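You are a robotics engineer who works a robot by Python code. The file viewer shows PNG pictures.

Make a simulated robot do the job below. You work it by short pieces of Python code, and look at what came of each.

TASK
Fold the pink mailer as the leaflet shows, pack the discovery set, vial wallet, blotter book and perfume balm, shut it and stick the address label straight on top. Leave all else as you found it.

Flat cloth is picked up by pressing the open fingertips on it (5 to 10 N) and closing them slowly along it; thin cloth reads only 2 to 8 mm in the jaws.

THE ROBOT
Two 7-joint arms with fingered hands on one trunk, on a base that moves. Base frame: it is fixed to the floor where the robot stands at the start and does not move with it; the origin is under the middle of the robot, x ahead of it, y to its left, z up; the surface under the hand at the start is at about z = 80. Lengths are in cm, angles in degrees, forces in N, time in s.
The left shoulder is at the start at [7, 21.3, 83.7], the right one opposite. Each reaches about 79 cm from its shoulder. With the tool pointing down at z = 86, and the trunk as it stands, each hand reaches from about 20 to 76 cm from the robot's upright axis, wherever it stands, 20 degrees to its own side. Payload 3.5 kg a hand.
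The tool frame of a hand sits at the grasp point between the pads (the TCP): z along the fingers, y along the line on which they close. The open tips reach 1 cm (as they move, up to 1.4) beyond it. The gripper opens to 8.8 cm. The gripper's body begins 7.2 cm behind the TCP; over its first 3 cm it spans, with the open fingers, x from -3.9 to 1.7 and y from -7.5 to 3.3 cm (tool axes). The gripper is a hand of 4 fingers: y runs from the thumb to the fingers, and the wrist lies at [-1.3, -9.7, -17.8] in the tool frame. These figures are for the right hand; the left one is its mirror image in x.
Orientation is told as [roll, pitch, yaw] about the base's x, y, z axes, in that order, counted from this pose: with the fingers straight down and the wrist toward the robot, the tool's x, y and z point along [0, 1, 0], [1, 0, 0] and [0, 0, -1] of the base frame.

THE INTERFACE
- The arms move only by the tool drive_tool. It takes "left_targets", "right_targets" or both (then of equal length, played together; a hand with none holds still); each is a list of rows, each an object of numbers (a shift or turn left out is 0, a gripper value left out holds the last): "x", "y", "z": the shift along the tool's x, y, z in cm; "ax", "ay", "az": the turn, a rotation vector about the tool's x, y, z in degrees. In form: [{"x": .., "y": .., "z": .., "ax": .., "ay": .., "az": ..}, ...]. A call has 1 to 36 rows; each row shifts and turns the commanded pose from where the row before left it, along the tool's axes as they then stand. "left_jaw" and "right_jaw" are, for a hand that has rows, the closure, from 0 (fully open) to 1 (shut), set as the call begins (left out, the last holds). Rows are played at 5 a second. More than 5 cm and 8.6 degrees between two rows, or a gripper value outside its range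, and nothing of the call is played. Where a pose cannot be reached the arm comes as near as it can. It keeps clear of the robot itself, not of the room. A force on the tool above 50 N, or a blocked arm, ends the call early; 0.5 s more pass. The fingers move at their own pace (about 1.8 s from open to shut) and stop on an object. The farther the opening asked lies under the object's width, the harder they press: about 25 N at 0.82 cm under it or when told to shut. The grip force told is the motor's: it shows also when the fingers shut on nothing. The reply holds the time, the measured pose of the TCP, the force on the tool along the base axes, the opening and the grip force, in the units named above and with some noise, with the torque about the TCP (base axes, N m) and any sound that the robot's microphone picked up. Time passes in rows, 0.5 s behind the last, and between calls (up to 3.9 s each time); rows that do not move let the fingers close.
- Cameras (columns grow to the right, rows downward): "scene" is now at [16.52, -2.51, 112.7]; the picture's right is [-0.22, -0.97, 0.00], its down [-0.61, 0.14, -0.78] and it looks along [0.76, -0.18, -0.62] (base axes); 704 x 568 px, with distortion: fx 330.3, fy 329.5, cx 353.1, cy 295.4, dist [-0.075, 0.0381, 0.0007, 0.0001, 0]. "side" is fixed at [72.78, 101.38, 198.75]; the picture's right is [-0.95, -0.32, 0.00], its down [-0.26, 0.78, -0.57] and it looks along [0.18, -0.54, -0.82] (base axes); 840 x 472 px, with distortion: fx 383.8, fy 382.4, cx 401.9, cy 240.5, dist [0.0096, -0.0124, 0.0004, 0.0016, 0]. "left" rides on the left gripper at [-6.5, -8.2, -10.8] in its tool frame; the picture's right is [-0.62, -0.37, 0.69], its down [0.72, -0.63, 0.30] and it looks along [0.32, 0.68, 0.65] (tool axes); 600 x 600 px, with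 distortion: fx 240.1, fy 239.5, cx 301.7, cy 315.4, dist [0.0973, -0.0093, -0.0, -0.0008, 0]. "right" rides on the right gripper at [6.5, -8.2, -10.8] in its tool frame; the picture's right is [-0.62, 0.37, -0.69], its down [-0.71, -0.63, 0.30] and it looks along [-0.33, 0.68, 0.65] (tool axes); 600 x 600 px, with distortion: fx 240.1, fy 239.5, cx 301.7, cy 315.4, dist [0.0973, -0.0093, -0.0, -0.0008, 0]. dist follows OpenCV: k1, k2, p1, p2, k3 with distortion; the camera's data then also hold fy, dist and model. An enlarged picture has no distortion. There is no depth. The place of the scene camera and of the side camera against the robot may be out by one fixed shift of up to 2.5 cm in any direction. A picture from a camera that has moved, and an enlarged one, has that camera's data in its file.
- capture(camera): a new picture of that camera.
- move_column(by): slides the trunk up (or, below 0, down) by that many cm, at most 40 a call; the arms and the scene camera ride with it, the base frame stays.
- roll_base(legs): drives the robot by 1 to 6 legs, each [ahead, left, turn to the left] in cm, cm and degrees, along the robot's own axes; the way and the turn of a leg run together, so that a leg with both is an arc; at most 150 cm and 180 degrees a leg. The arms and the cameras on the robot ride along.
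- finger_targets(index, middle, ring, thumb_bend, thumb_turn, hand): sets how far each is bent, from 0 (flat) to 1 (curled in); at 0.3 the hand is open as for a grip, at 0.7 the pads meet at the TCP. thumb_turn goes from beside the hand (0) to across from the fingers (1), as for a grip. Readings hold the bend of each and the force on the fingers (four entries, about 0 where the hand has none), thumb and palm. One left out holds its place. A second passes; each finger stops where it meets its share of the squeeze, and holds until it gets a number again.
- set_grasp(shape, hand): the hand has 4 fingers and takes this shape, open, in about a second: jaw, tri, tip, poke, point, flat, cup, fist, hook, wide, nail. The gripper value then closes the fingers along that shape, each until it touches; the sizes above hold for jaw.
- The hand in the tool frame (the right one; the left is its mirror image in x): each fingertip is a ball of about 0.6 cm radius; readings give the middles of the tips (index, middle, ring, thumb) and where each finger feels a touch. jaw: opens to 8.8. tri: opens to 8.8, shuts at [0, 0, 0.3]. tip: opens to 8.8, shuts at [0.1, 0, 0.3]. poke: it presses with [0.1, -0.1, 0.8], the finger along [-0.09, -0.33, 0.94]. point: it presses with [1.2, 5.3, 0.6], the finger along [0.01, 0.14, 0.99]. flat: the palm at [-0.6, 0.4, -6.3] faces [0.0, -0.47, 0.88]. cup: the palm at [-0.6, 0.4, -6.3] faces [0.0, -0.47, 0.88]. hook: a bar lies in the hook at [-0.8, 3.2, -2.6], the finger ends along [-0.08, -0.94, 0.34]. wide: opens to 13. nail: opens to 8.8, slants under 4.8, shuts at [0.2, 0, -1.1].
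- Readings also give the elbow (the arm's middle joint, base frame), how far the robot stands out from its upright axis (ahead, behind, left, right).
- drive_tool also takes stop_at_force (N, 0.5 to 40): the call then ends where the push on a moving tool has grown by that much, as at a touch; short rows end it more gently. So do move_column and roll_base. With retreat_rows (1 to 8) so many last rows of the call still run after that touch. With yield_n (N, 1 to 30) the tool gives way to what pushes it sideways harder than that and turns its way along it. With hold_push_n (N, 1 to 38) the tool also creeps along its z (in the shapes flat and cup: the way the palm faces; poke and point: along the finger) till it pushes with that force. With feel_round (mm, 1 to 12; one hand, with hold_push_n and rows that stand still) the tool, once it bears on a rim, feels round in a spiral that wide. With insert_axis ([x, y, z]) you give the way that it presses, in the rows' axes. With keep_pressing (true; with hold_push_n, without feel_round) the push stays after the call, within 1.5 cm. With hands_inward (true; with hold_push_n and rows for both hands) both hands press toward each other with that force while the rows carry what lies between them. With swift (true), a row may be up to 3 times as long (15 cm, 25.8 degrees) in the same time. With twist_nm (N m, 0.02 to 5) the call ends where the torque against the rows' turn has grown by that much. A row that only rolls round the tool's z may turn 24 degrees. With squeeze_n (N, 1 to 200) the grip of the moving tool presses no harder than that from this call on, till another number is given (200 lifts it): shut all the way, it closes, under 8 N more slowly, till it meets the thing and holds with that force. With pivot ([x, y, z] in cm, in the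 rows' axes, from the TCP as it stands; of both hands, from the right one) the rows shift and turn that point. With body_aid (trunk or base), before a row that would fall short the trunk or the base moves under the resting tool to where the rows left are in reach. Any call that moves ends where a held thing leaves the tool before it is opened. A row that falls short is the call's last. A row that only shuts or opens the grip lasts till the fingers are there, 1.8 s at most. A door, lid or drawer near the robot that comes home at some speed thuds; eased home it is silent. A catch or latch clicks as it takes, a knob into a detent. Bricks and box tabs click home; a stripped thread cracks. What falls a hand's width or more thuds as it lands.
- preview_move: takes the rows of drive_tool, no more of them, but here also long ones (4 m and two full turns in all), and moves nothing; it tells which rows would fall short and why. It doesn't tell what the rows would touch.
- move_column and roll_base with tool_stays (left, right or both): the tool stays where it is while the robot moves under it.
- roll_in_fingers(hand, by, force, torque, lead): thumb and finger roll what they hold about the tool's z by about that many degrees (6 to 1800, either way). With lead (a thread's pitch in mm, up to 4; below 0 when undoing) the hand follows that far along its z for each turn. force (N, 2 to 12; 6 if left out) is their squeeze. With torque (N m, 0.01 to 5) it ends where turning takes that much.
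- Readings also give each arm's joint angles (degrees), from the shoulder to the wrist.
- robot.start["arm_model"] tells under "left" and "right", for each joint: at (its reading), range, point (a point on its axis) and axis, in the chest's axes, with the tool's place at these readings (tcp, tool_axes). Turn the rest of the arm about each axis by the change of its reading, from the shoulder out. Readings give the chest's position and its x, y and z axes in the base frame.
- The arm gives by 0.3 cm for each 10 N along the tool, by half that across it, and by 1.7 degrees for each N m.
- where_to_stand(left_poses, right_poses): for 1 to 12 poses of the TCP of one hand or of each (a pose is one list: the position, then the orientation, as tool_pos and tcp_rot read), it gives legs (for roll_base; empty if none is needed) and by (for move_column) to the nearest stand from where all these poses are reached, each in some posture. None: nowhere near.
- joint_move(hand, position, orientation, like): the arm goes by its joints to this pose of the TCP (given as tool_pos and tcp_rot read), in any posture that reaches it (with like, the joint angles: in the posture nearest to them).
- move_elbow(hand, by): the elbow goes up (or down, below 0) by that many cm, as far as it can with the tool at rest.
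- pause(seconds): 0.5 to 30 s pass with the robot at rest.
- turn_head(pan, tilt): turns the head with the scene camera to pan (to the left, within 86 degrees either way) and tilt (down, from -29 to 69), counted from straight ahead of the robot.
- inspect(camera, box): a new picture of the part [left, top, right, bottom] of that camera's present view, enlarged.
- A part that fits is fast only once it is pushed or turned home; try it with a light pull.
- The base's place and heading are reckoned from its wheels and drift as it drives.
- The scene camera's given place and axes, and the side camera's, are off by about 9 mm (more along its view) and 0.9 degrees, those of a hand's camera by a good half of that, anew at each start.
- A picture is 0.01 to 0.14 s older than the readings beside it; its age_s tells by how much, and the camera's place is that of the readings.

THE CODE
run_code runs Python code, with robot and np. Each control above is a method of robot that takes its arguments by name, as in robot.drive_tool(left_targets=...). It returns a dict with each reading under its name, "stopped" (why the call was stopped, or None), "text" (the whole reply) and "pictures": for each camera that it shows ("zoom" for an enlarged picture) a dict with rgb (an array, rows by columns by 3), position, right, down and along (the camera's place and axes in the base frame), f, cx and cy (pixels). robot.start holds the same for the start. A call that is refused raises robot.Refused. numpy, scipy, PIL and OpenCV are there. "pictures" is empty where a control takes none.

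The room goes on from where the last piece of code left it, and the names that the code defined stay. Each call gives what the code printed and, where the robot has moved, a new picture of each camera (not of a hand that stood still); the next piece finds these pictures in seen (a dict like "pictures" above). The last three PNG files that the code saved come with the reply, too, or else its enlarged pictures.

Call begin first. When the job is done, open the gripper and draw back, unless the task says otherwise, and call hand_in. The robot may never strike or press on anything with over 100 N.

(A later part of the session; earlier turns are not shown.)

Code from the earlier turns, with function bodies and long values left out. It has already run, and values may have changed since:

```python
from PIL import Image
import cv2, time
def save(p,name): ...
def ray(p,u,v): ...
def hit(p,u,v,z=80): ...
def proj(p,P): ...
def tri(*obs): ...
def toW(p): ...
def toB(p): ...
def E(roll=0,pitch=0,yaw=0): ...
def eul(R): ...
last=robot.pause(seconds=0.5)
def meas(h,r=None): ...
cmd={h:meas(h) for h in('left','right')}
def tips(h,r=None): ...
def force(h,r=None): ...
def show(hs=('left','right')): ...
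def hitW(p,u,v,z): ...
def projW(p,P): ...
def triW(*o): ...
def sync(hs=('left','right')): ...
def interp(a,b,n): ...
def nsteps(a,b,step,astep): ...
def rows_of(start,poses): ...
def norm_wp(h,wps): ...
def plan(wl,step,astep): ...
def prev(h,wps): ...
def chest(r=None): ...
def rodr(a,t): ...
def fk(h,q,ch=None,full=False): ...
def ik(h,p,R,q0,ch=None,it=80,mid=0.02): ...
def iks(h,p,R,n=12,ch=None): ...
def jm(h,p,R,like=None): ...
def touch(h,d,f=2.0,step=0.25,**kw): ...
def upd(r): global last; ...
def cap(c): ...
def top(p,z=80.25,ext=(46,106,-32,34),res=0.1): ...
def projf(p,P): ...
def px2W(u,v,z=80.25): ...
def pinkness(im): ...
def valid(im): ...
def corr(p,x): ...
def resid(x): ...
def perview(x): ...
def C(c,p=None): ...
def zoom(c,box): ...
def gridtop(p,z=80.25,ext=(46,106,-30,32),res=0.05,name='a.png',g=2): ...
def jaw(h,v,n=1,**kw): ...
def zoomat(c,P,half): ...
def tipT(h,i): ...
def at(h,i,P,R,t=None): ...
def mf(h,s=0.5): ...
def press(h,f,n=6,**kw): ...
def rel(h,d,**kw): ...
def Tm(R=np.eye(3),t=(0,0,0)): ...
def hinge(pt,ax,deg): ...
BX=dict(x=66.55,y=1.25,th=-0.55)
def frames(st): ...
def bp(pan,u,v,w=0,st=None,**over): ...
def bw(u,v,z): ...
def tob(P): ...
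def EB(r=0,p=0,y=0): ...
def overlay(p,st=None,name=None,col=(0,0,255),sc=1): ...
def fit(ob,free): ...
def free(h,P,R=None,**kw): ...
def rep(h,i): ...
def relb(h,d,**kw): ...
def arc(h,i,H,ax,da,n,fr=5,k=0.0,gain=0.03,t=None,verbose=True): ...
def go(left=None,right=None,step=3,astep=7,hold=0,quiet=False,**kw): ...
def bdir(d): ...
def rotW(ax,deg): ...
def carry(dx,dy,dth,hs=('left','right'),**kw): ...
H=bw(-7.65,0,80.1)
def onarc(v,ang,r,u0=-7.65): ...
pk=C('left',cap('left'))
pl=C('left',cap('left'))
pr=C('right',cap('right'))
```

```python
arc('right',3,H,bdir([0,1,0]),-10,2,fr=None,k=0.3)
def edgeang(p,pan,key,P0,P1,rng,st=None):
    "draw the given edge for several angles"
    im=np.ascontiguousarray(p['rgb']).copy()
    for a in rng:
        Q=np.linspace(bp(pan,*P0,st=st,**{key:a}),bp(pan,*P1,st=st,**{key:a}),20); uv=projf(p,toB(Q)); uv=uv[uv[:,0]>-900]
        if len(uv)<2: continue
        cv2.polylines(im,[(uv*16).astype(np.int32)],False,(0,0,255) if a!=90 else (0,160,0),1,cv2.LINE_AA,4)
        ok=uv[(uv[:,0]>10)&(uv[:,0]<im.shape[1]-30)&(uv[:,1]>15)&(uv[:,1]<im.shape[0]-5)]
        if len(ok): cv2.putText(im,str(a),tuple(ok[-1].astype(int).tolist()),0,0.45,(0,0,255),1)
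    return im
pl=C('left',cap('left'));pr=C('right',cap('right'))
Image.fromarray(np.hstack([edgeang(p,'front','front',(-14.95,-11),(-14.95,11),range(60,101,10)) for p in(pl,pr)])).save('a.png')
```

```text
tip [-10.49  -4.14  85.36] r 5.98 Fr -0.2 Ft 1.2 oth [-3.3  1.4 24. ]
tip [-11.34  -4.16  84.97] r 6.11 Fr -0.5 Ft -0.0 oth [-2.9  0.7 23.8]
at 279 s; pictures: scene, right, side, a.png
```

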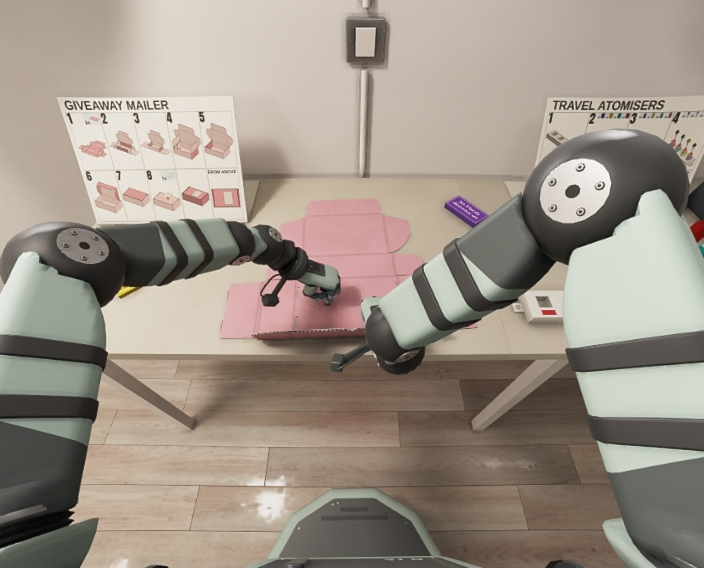

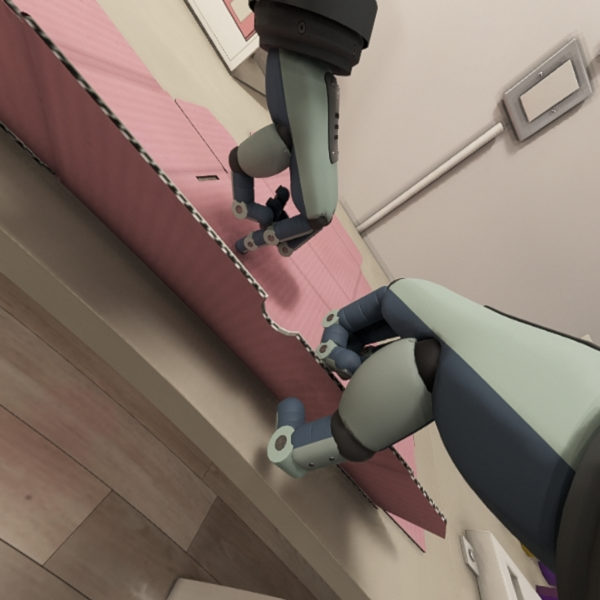

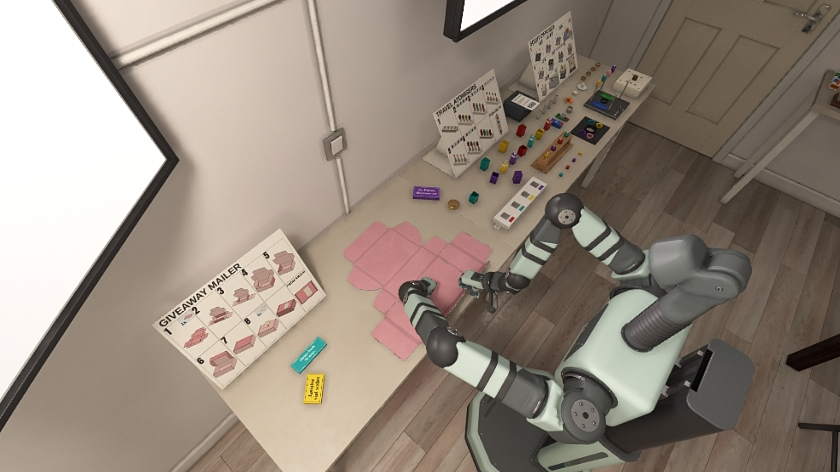

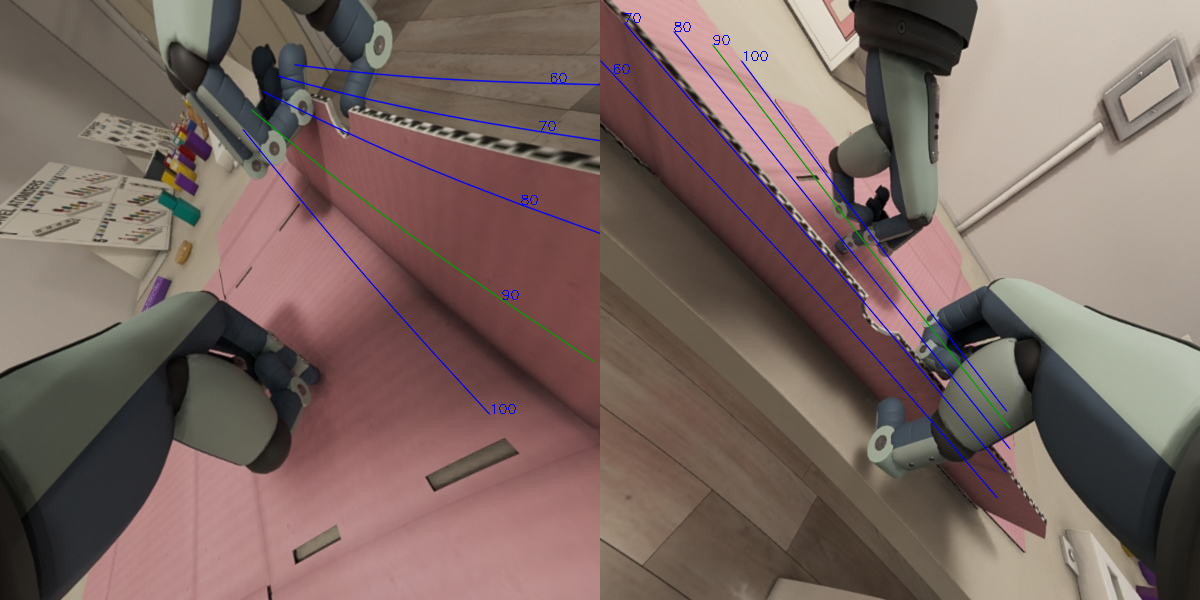

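```python
go(left=[cmd['left'][0]+[0,0,4]],quiet=True); sync('left')
go(left=[at('left',0,bw(3,4.3,81.4),EB(0,0,-85))]); press('left',20,8); rep('left',0)
go(right=[at('right',3,onarc(-4.3,62,6.1),EB(0,-12,3))],step=1)
arc('right',3,H,bdir([0,1,0]),12.5,6,fr=None,k=0.3)
pk=C('left',cap('left'));pk2=C('right',cap('right'))
arc('right',3,H,bdir([0,1,0]),-17,4,fr=None,k=0.3)
pl=C('left',cap('left'));pr=C('right',cap('right'))
Image.fromarray(np.hstack([edgeang(pk,'front','front',(-14.95,-11),(-14.95,11),range(120,161,10))]+[edgeang(p,'front','front',(-14.95,-11),(-14.95,11),range(70,101,10)) for p in(pl,pr)])).save('a.png')
```

```text
F [-4.2 -4.7 19.7] tip [ 3.2   4.45 80.98] ff [19.5, 0.1, 0.0, 0.0, 0.0, 0.0] | other F [-0.5 -1.1  0.7]
tip [-9.34 -4.06 85.78] r 5.93 Fr 0.1 Ft -0.6 oth [-4.  -2.9 19.6]
tip [-8.04 -4.02 86.1 ] r 6.02 Fr 0.4 Ft -2.4 oth [-6.   0.9 22.3]
tip [-6.67 -4.03 86.1 ] r 6.08 Fr -0.6 Ft -2.2 oth [-6.5  1.5 21.3]
tip [-5.49 -4.14 85.8 ] r 6.09 Fr 1.1 Ft -3.8 oth [-4.5  1.5 21.9]
tip [-4.29 -4.01 85.09] r 6.02 Fr 0.5 Ft -4.0 oth [-3.9  1.8 21.4]
tip [-3.63 -4.24 84.51] r 5.96 Fr 0.8 Ft -10.0 oth [-3.3  1.4 21. ]
tip [-4.73 -4.01 85.38] r 6.03 Fr -0.0 Ft -2.7 oth [-4.9  1.  22.5]
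tip [-6.17 -4.17 86.09] r 6.17 Fr -1.0 Ft -1.4 oth [-4.9  0.3 21.4]
tip [-8.06 -4.06 86.15] r 6.06 Fr -0.5 Ft 0.3 oth [-5.   0.2 21.9]
tip [-9.68 -4.15 85.73] r 5.99 Fr 1.7 Ft 1.5 oth [-3.9  0.7 22.5]
at 298 s; pictures: scene, right, left, side, a.png
```

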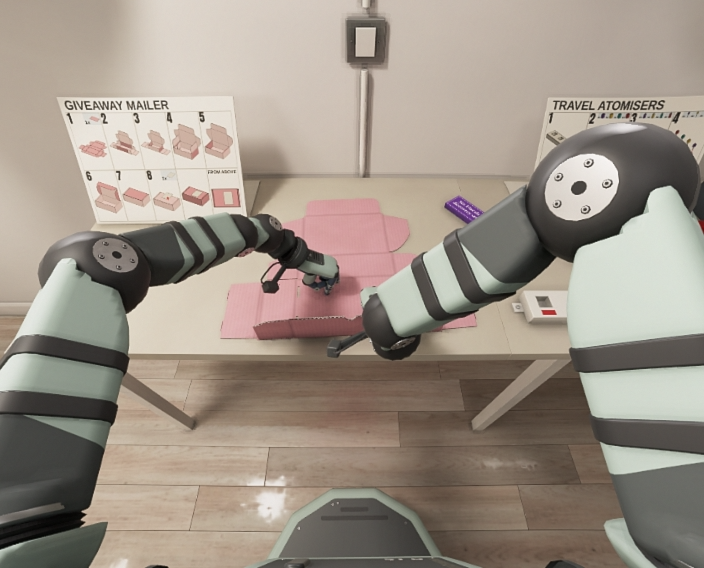

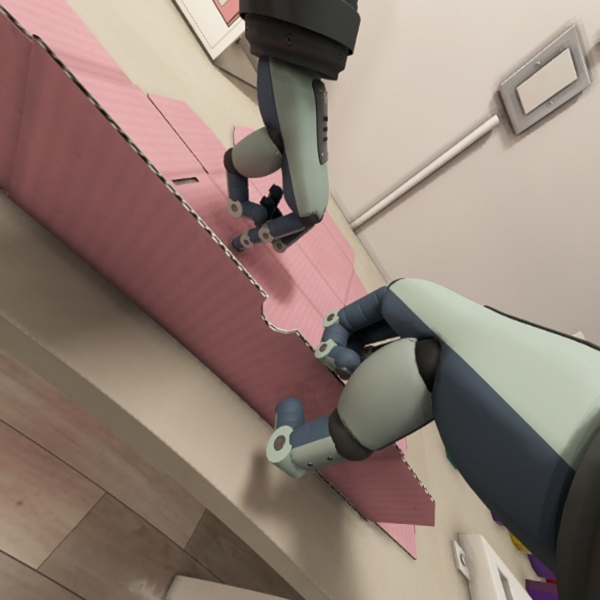

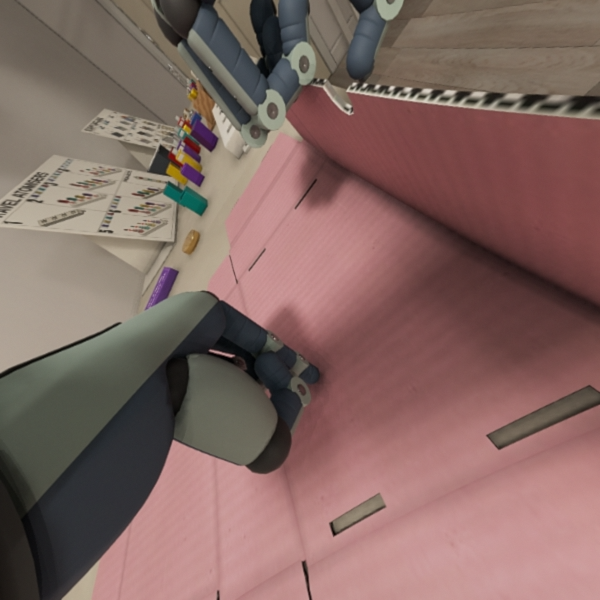

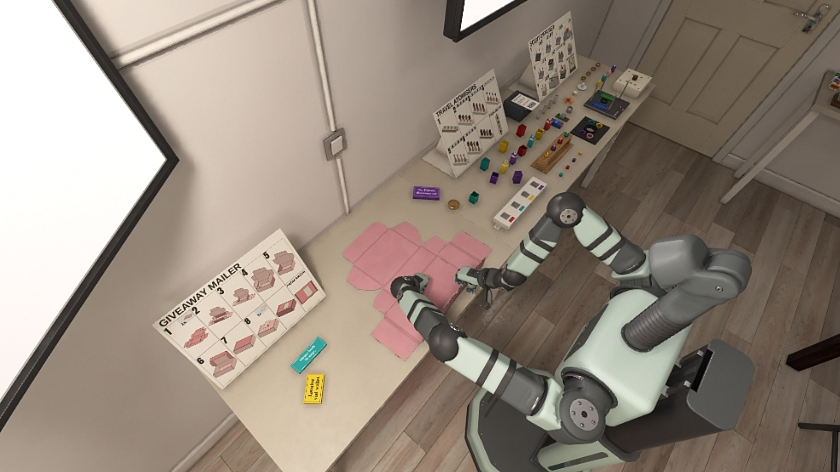

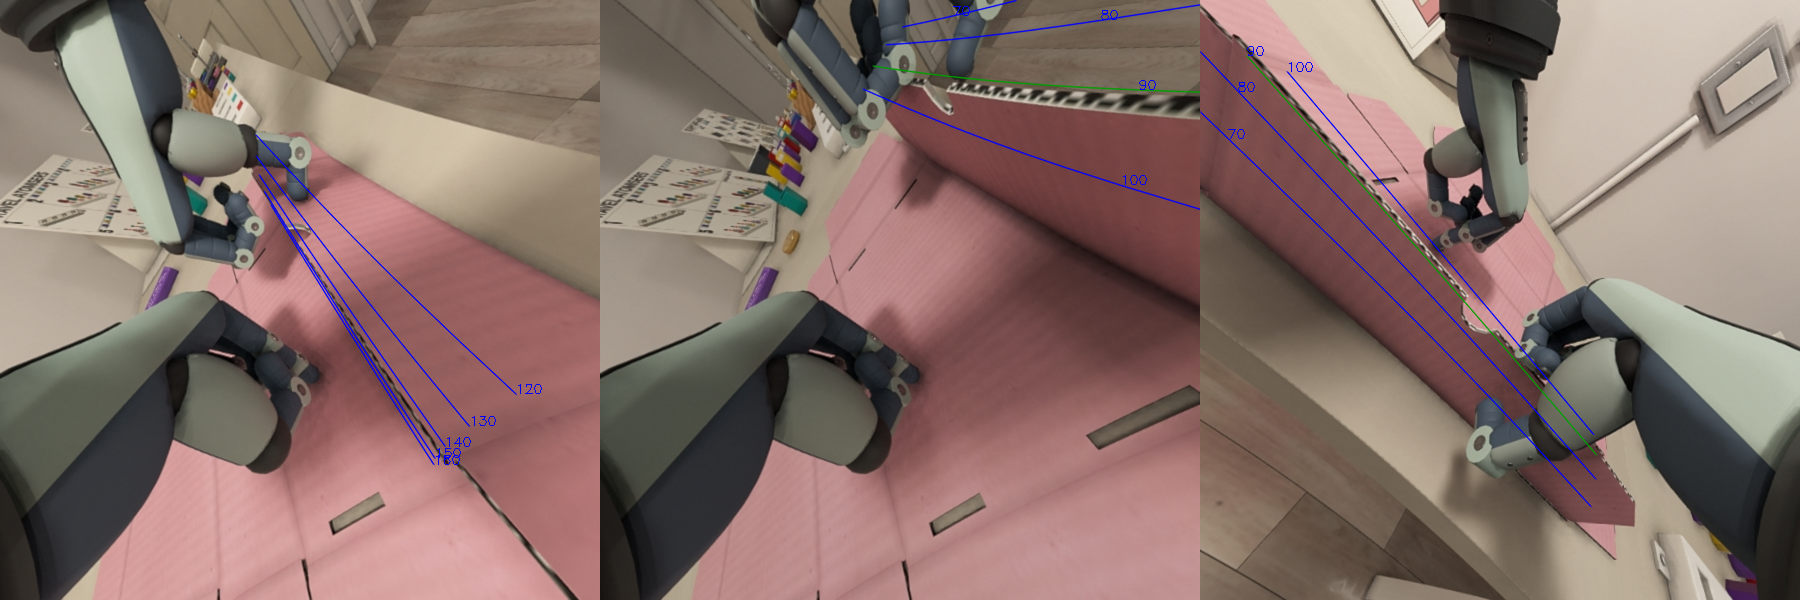

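```python
BX['front']=92
go(left=[cmd['left'][0]+[0,0,10],([58,22,93],E(0,0,-60))],quiet=True); sync('left')
go(right=[cmd['right'][0]+[0,0,6]])
upd(robot.set_grasp(shape='jaw',hand='right')); jaw('right',0.5,2)
go(right=[(bw(-7.7,-3.2,90),EB(0,0,0)),(bw(-7.7,-3.2,85.7),EB(0,0,0))],step=2)
jaw('right',1.0,6,squeeze_n=12); show('right')
carry(51.8-BX['x'],0.5-BX['y'],-0.55-BX['th'],hs=['right'],step=0.6); show('right')
jaw('right',0.5,3); go(right=[cmd['right'][0]+[0,0,7],([52,-22,95],E(0,0,45))])
ps=zoom('scene',[210,200,490,400]); overlay(ps,name='a.png')
```

```text
right p [51.15 -1.78 85.81] rpy [-0.  -0.3  2. ] F [-0.3 -0.4 -0.6] open 0.01 ff [6.0, 3.2, 2.4, 0.0, 11.9, 0.0]
right p [43.98 -2.44 85.63] rpy [ 0.2 -0.2 -0.8] F [ 0.4 -0.2  1.4] open 0.01 ff [7.5, 3.1, 1.5, 0.1, 11.5, 0.0]
at 318 s; pictures: scene, right, left, side, a.png
```

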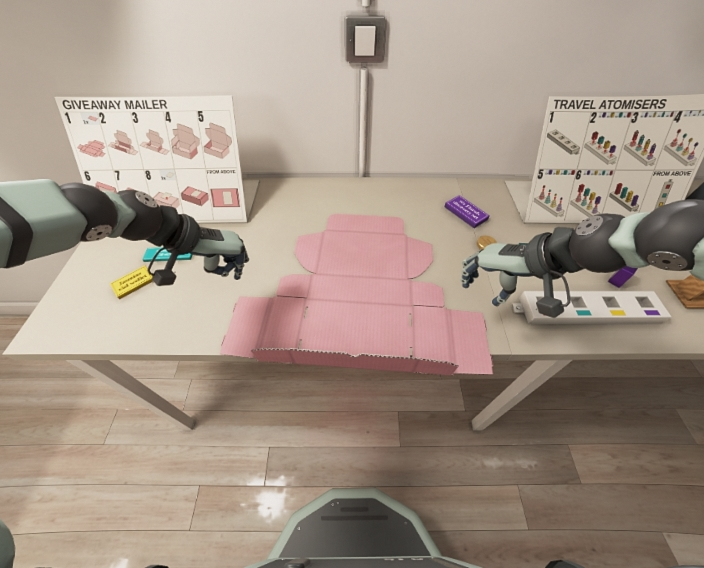

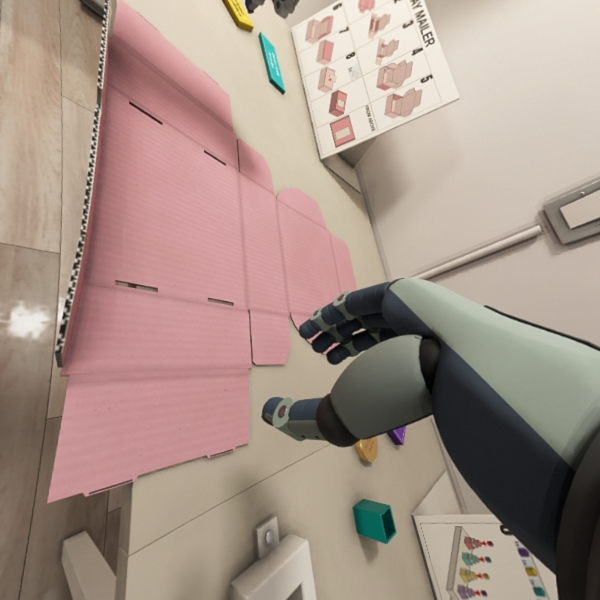

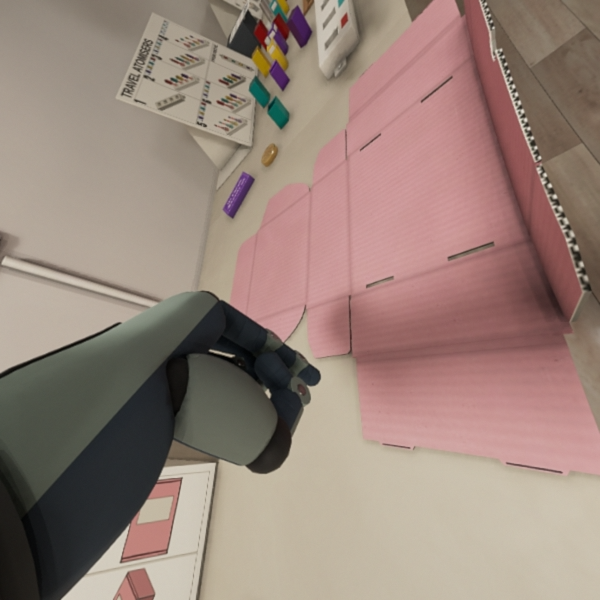

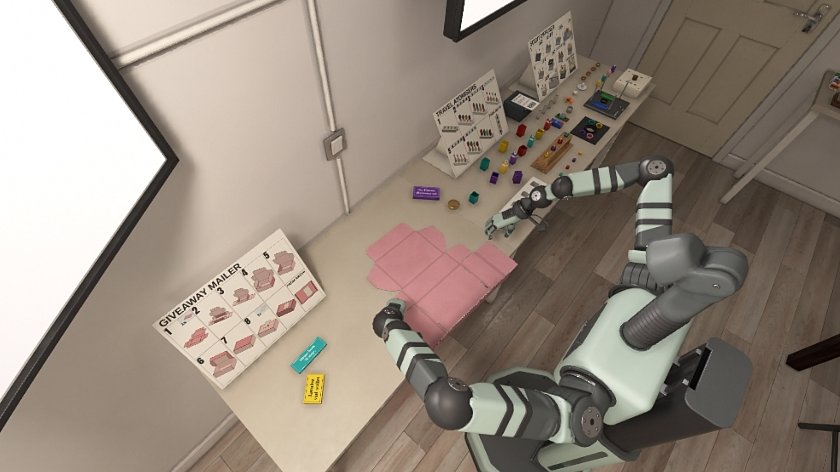

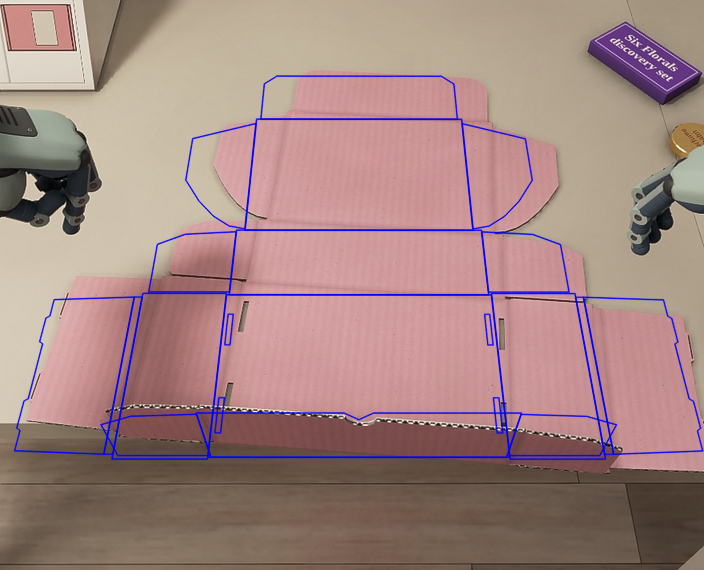

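```python
upd(robot.roll_base(legs=[[14,0,0]])); sync()
upd(robot.set_grasp(shape='nail',hand='right')); jaw('right',0.45,2); upd(robot.finger_targets(thumb_bend=0.0,thumb_turn=0.2,hand='right')); print(last['right_fingertips'])
BX.update(th=-5,x=52,y=-0.5)
pl=C('left',cap('left')); pr=C('right',cap('right')); ps=zoom('scene',[180,250,540,520]); 
Image.fromarray(np.hstack([overlay(pl),overlay(pr)])).save('a.png'); overlay(ps,name='b.png')
```

```text
[[0.02, 2.98, -1.04], [-0.7, -0.3, -3.87], [-1.99, -0.49, -4.67], [0.63, -4.95, -0.39]]
at 324 s; pictures: scene, right, left, side, a.png, b.png
```

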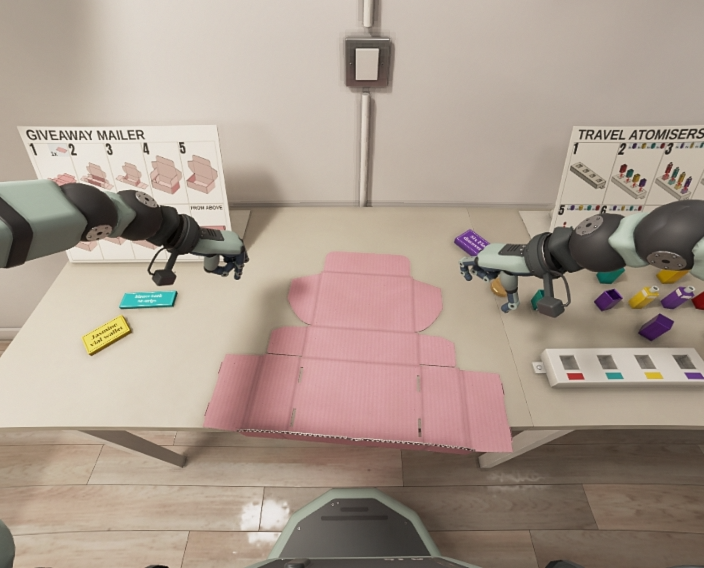

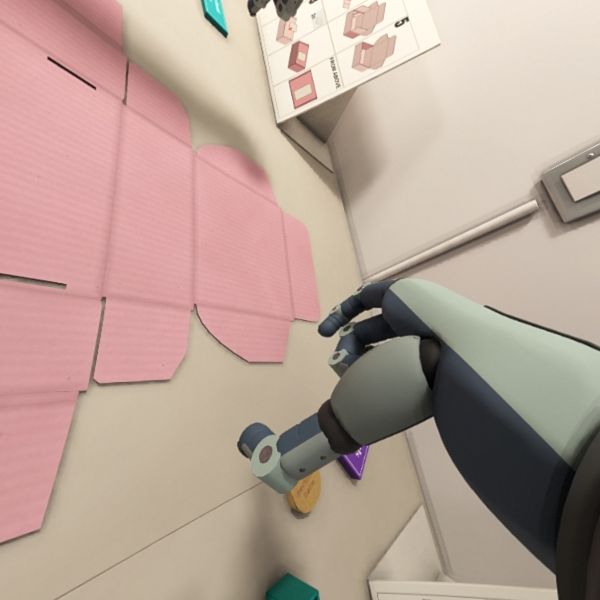

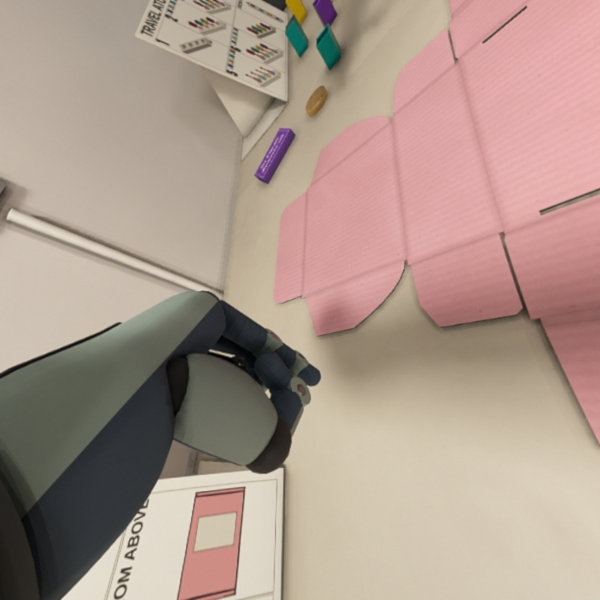

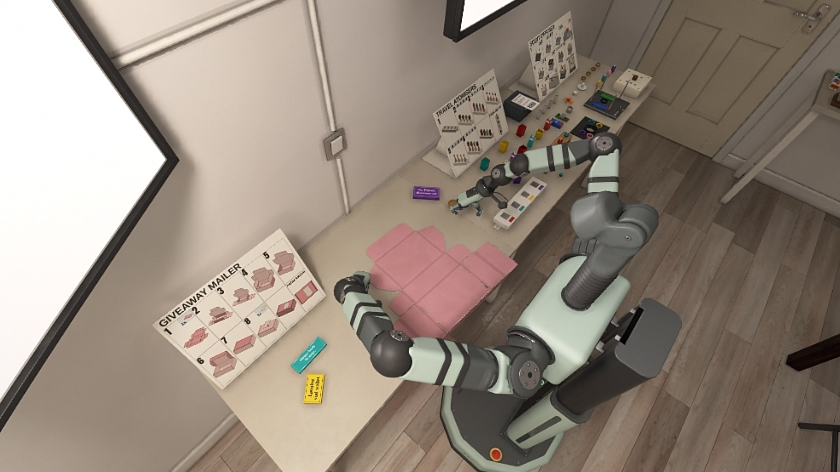

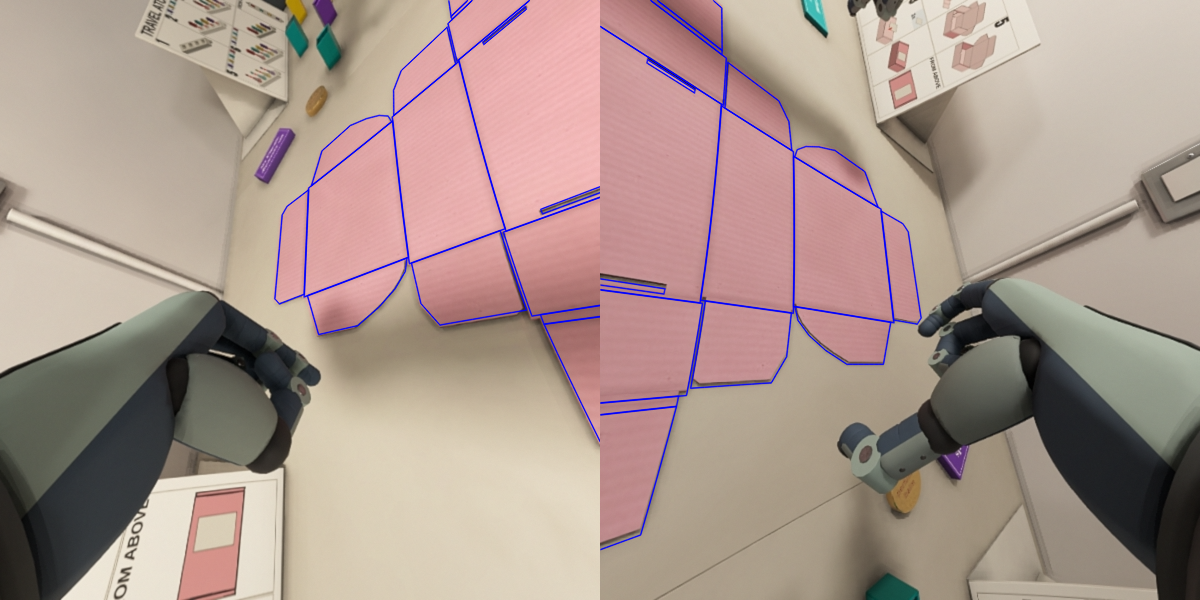

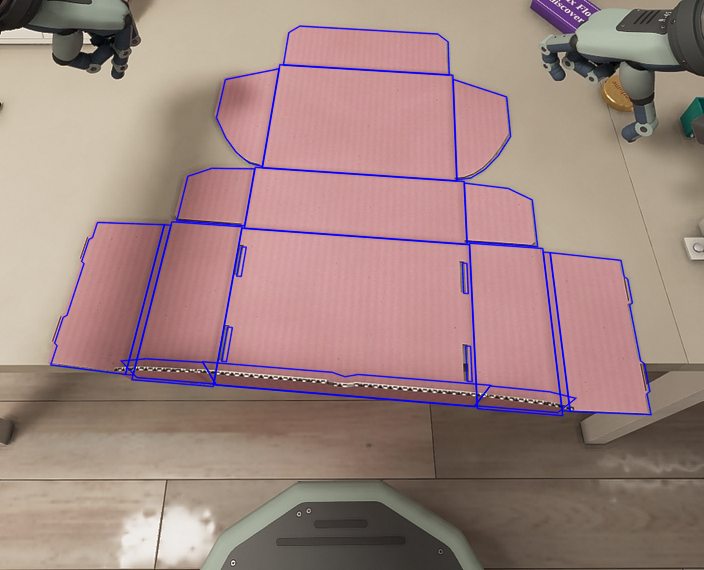

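```python
BX.update(x=52.0,y=-0.45,th=-4.9,front=88)
upd(robot.finger_targets(thumb_bend=1.0,thumb_turn=1.0,hand='right')); print(last['right_fingertips'])
RL=EB(0,0,-80); Rr=EB(0,0,5)
go(left=[at('left',0,bw(3,3,92),RL),at('left',0,bw(3,3,81.4),RL)],right=[at('right',0,bw(30,-8,90),Rr),at('right',0,bw(38,1,84),Rr)])
press('left',15,8); rep('left',0)
go(right=[at('right',0,bw(38,1,81.5),Rr)]); touch('right',[0,0,-1.5],f=2); rel('right',[0,0,-0.1],hold=1); rep('right',0); print(last['right_joint angles'])
save(zoomat('right',tips('right')[0],60),'a.png')
```

```text
[[0.02, 2.98, -1.04], [-0.7, -0.3, -3.87], [-1.99, -0.49, -4.67], [0.06, -1.31, 0.23]]
F [-2.8 -2.9 14. ] tip [ 3.2   3.4  80.88] ff [13.9, 0.0, 0.1, 0.0, 0.0, 0.0] | other F [ 0.1 -0.5  0.3]
STOPPED: stopped in row 6 (right hand): the force on the tool changed by as much as was asked; the 
F [-0.1  1.2  2.7] tip [38.05  1.02 80.66] ff [2.2, 0.0, 0.0, 0.1, 0.0, 0.0] | other F [-2.8  0.5 17.4]
[86.1, -14.9, 30.6, 23.6, 33.2, -14.9, -21.1]
at 334 s; pictures: scene, right, left, side, a.png
```

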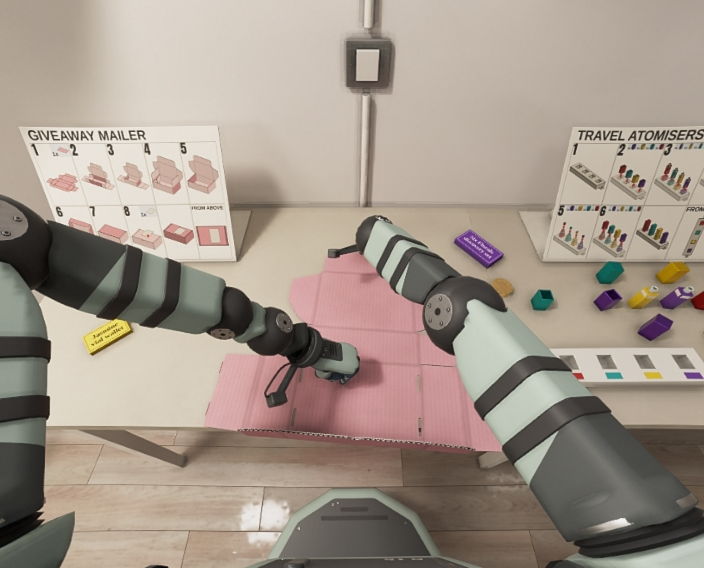

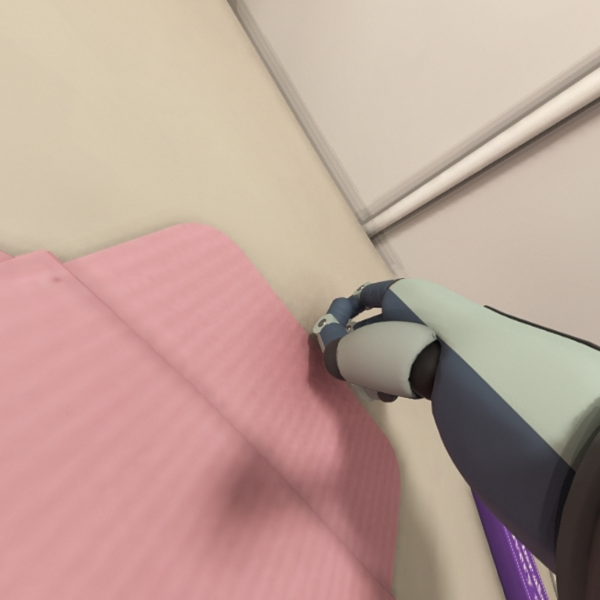

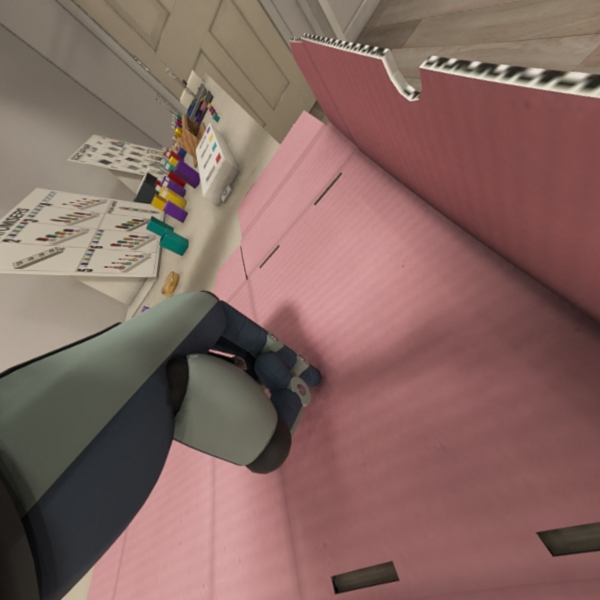

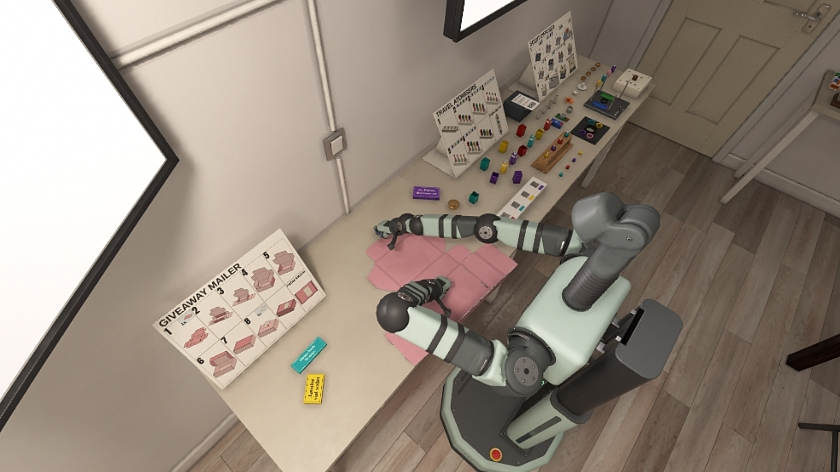

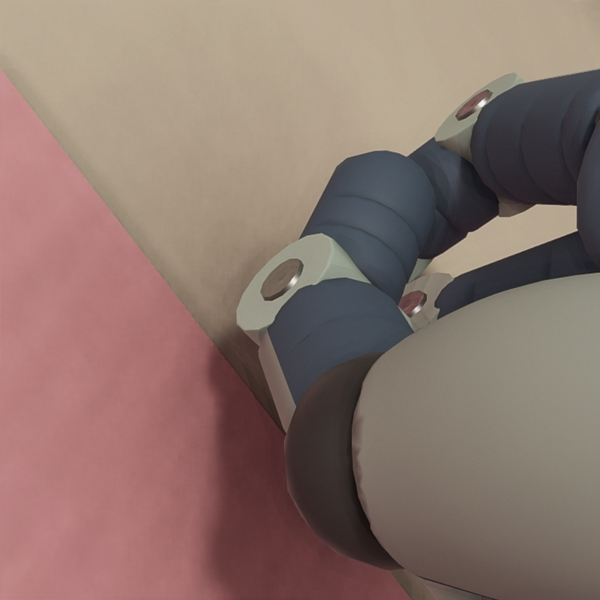

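```python
print(tips('right'))
relb('right',[-0.7,0,0],step=0.15)
for i in range(8):
    relb('right',[-0.2,0,0.0],step=0.15,hold=1,quiet=True); rep('right',0)
    if force('right')[0]>5: break
tc=np.array([0,2.98,-1.04])+[0,-0.35,0.5]
P0=tob(cmd['right'][0]+cmd['right'][1]@tc); print(P0)
r0=P0[0]-7.65
def lidpose(al,ex,pitch):
    r=r0-ex; P=bw(7.65+r*np.cos(np.radians(al)),P0[1],P0[2]+r*np.sin(np.radians(al))); R=EB(0,pitch,5); return (P-R@tc,R)
for al,ex,pt in((1.2,0.05,0),(2.5,0.12,3),(4,0.2,8),(7,0.35,14),(11,0.55,16)):
    go(right=[lidpose(al,ex,pt)],step=0.2,astep=2,hold=1,quiet=True); rep('right',0)
```

```text
[[90.   -2.69 80.66]
 [86.7  -3.37 83.44]
 [86.51 -4.66 84.24]
 [90.   -1.67 82.49]]
F [0.5 0.2 2.2] tip [37.15  1.01 80.74] ff [2.5, 0.0, 0.1, 0.0, 0.1, 0.0] | other F [-1.4  1.  16.7]
F [ 1.1 -0.1  4.1] tip [36.94  1.05 80.76] ff [2.9, 0.1, 0.1, 0.1, 0.1, 0.0] | other F [-2.3  1.7 17.6]
F [1.5 0.8 4.4] tip [36.9   0.96 80.67] ff [4.9, 0.0, 0.1, 0.1, 0.0, 0.0] | other F [-2.9  1.6 17.3]
F [3.3 0.1 3.4] tip [36.93  0.96 80.9 ] ff [5.1, 0.1, 0.1, 0.0, 0.1, 0.1] | other F [-3.1  1.8 16.9]
F [3.6 0.6 4. ] tip [36.85  0.9  80.61] ff [5.4, 0.0, 0.1, 0.0, 0.1, 0.0] | other F [-3.1  2.1 17.2]
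F [4.1 0.8 4.3] tip [36.8   0.95 80.85] ff [5.6, 0.0, 0.0, 0.0, 0.0, 0.1] | other F [-2.   1.5 16.8]
F [4.  0.8 3. ] tip [36.81  0.87 80.89] ff [6.1, 0.0, 0.0, 0.0, 0.1, 0.0] | other F [-3.3  1.2 17.7]
F [4.2 0.9 3.9] tip [36.7   0.86 80.72] ff [6.1, 0.0, 0.0, 0.0, 0.0, 0.0] | other F [-3.2  0.6 17.8]
[35.4   0.97 79.97]
F [ 4.6  0.9 -0.5] tip [36.68  1.02 80.93] ff [4.7, 0.0, 0.0, 0.0, 0.1, 0.0] | other F [-4.   1.2 15.1]
F [ 3.7 -0.1 -0.7] tip [36.61  0.81 81.36] ff [4.2, 0.0, 0.0, 0.0, 0.0, 0.0] | other F [-0.6 -3.4 12. ]
F [ 3.9 -1.3  0. ] tip [36.47  0.83 82.17] ff [4.7, 0.0, 0.0, 0.1, 0.0, 0.0] | other F [-2.  -3.2 13.3]
F [ 5.5 -1.3 -0.4] tip [36.57  0.94 83.46] ff [4.7, 0.0, 0.0, 0.1, 0.0, 0.0] | other F [-2.4  1.2 17. ]
F [ 4.1 -0.6  1.1] tip [36.25  0.8  85.33] ff [4.0, 0.0, 0.0, 0.1, 0.0, 0.0] | other F [-2.5 -3.  15.2]
at 352 s; pictures: scene, right, side
```

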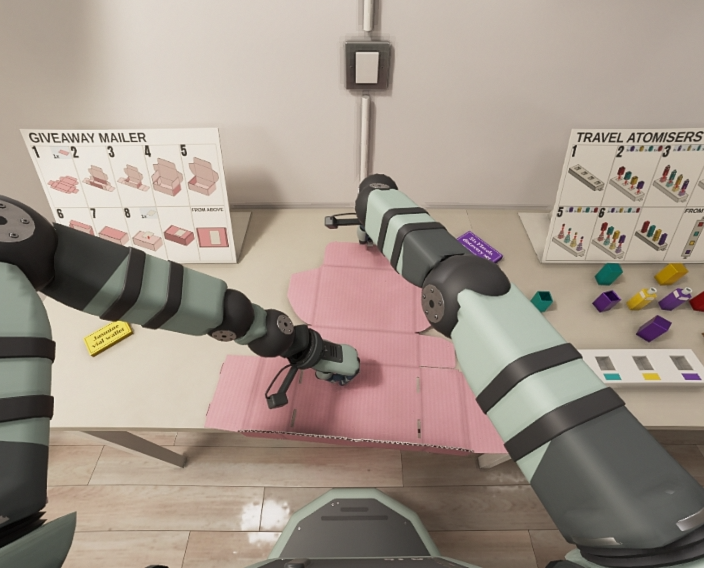

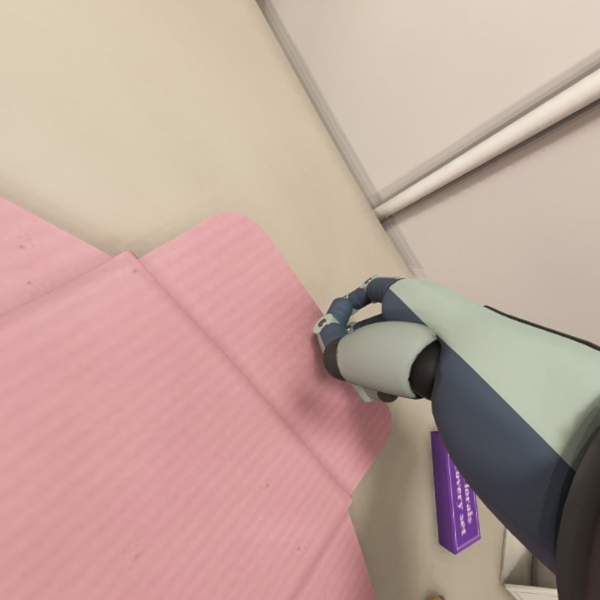

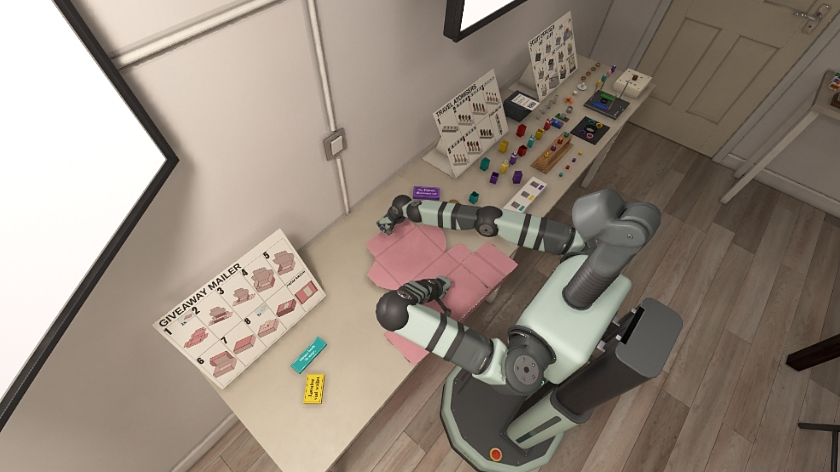

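```python
for al,ex,pt in((16,0.65,16),(22,0.75,16),(28,0.85,16),(35,0.95,15),(42,1.0,12),(49,1.05,8),(56,1.1,4)):
    go(right=[lidpose(al,ex,pt)],step=0.6,astep=2,hold=1,quiet=True); rep('right',0)
    if np.linalg.norm(force('right'))<0.5: print('light')
```

```text
F [-0.4  0.4  0.9] tip [34.93  0.92 87.65] ff [0.1, 0.0, 0.0, 0.0, 0.0, 0.0] | other F [ 0.1  0.8 16.7]
F [ 0.3 -0.1  0.3] tip [33.97  0.93 90.3 ] ff [0.0, 0.1, 0.1, 0.0, 0.0, 0.1] | other F [-1.9  5.5 19.7]
light
F [0.8 0.7 0.2] tip [32.84  0.85 92.91] ff [0.0, 0.0, 0.0, 0.0, 0.1, 0.1] | other F [-2.9  6.6 18.6]
F [-0.6 -0.7 -0.4] tip [30.91  0.87 95.54] ff [0.1, 0.0, 0.1, 0.0, 0.0, 0.0] | other F [-1.2 -0.4 15.8]
F [0.3 0.1 0.1] tip [28.83  0.96 98.14] ff [0.0, 0.1, 0.0, 0.0, 0.1, 0.1] | other F [-0.  -5.7 15.2]
light
F [ 0.3  0.1 -0.1] tip [ 26.48   0.83 100.65] ff [0.1, 0.0, 0.0, 0.0, 0.0, 0.0] | other F [ 0.2 -4.7 13.9]
light
F [-0.3 -0.3 -0.3] tip [ 23.8    0.9  102.73] ff [0.0, 0.0, 0.1, 0.0, 0.0, 0.0] | other F [ 0.9 -2.1 14.9]
at 366 s; pictures: scene, right, side
```

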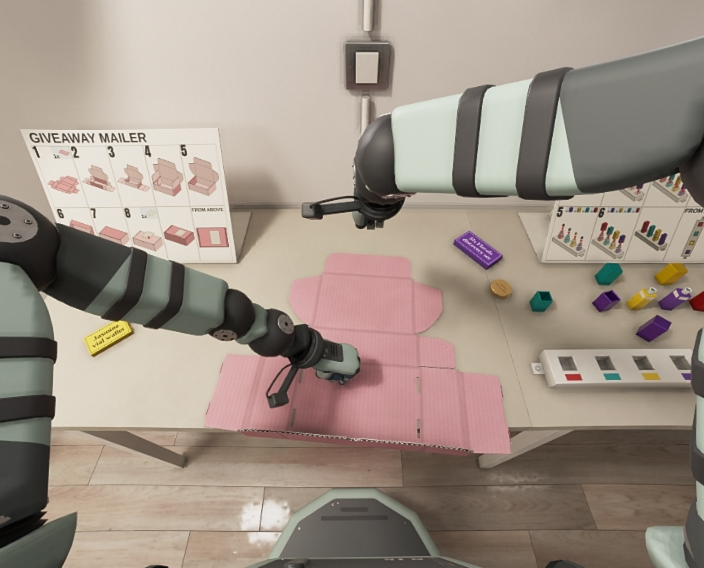

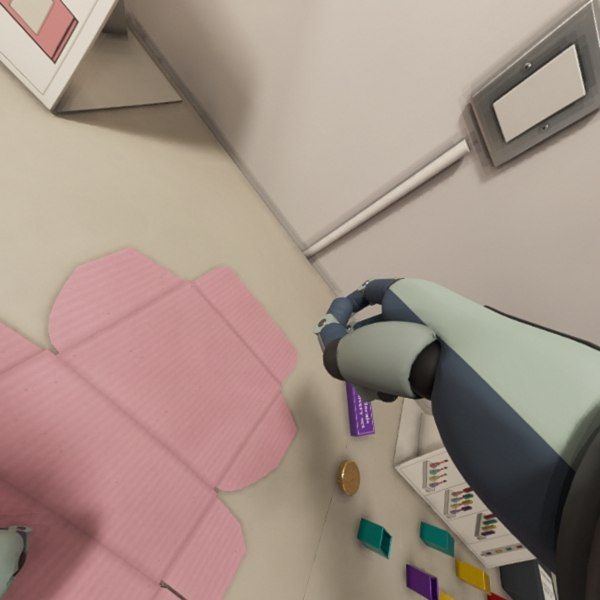

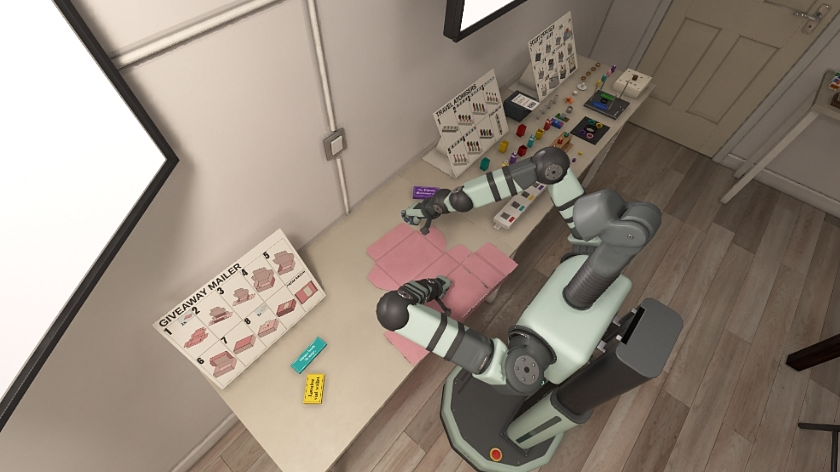

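```python
pr=C('right')
fit([(pr,'dustR',21.3,-17.1,(272,471)),(pr,'lid',15.1,-10.75,(217,491)),(pr,'lid',15.1,10.75,(55,351)),(pr,'dustL',27,17.1,(131,246)),(pr,'dustR',27,-17.1,(298,430)),(pr,'base',7.8,-11.7,(163,582))],['x','y','th'])
Rr=EB(0,0,5)
go(right=[at('right',0,bw(37.8,1.5,88),Rr),at('right',0,bw(37.8,1.5,81.5),Rr)])
touch('right',[0,0,-1.5],f=2); rel('right',[0,0,-0.1],hold=1); rep('right',0)
relb('right',[-0.6,0,0],step=0.15)
for i in range(6):
    relb('right',[-0.25,0,0.0],step=0.15,hold=1,quiet=True); rep('right',0)
    if force('right')[0]>3.3: break
P0=tob(cmd['right'][0]+cmd['right'][1]@tc); print(P0); r0=P0[0]-7.65
path=[(1,0.05,0),(2,0.12,2),(3,0.22,6),(4,0.33,11),(5.5,0.48,16),(7,0.6,21),(9,0.75,25),(11,0.9,26),(14,1.1,26),(17,1.25,26),(20,1.4,26),(24,1.55,26),(28,1.7,25),(32,1.8,24),(36,1.9,22),(41,2,20),(46,2,17),(51,2,14),(56,2,10),(61,2,6),(66,2,2)]
go(right=[lidpose(*a) for a in path],step=3,astep=7,quiet=True); rep('right',0)
```

```text
{'x': 51.99, 'y': -0.04, 'th': -5.72} res [ 0.74 -0.6  -0.51 -0.42  0.37  0.39 -0.04  0.29 -0.29  0.06 -0.46  0.22]
STOPPED: stopped in row 5 (right hand): the force on the tool changed by as much as was asked; the 
F [0.9 0.3 0.7] tip [37.08  1.17 80.67] ff [0.5, 0.0, 0.0, 0.0, 0.0, 0.0] | other F [-1.1  3.3 16.7]
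F [ 4.4 -1.1  0.3] tip [36.68  1.09 80.89] ff [5.8, 0.0, 0.1, 0.1, 0.0, 0.0] | other F [-1.2  3.9 17.1]
[35.95  1.28 79.98]
>> right hand out of reach, approached as far as the arm can: row 6 (row 6: the arm is stretched; short by 1.0 cm and 5.0 degrees)
F [7.  0.2 0.5] tip [36.7   1.09 82.98] ff [6.2, 0.0, 0.0, 0.0, 0.0, 0.0] | other F [-3.6  3.  18.5]
at 376 s; pictures: scene, right, side
```

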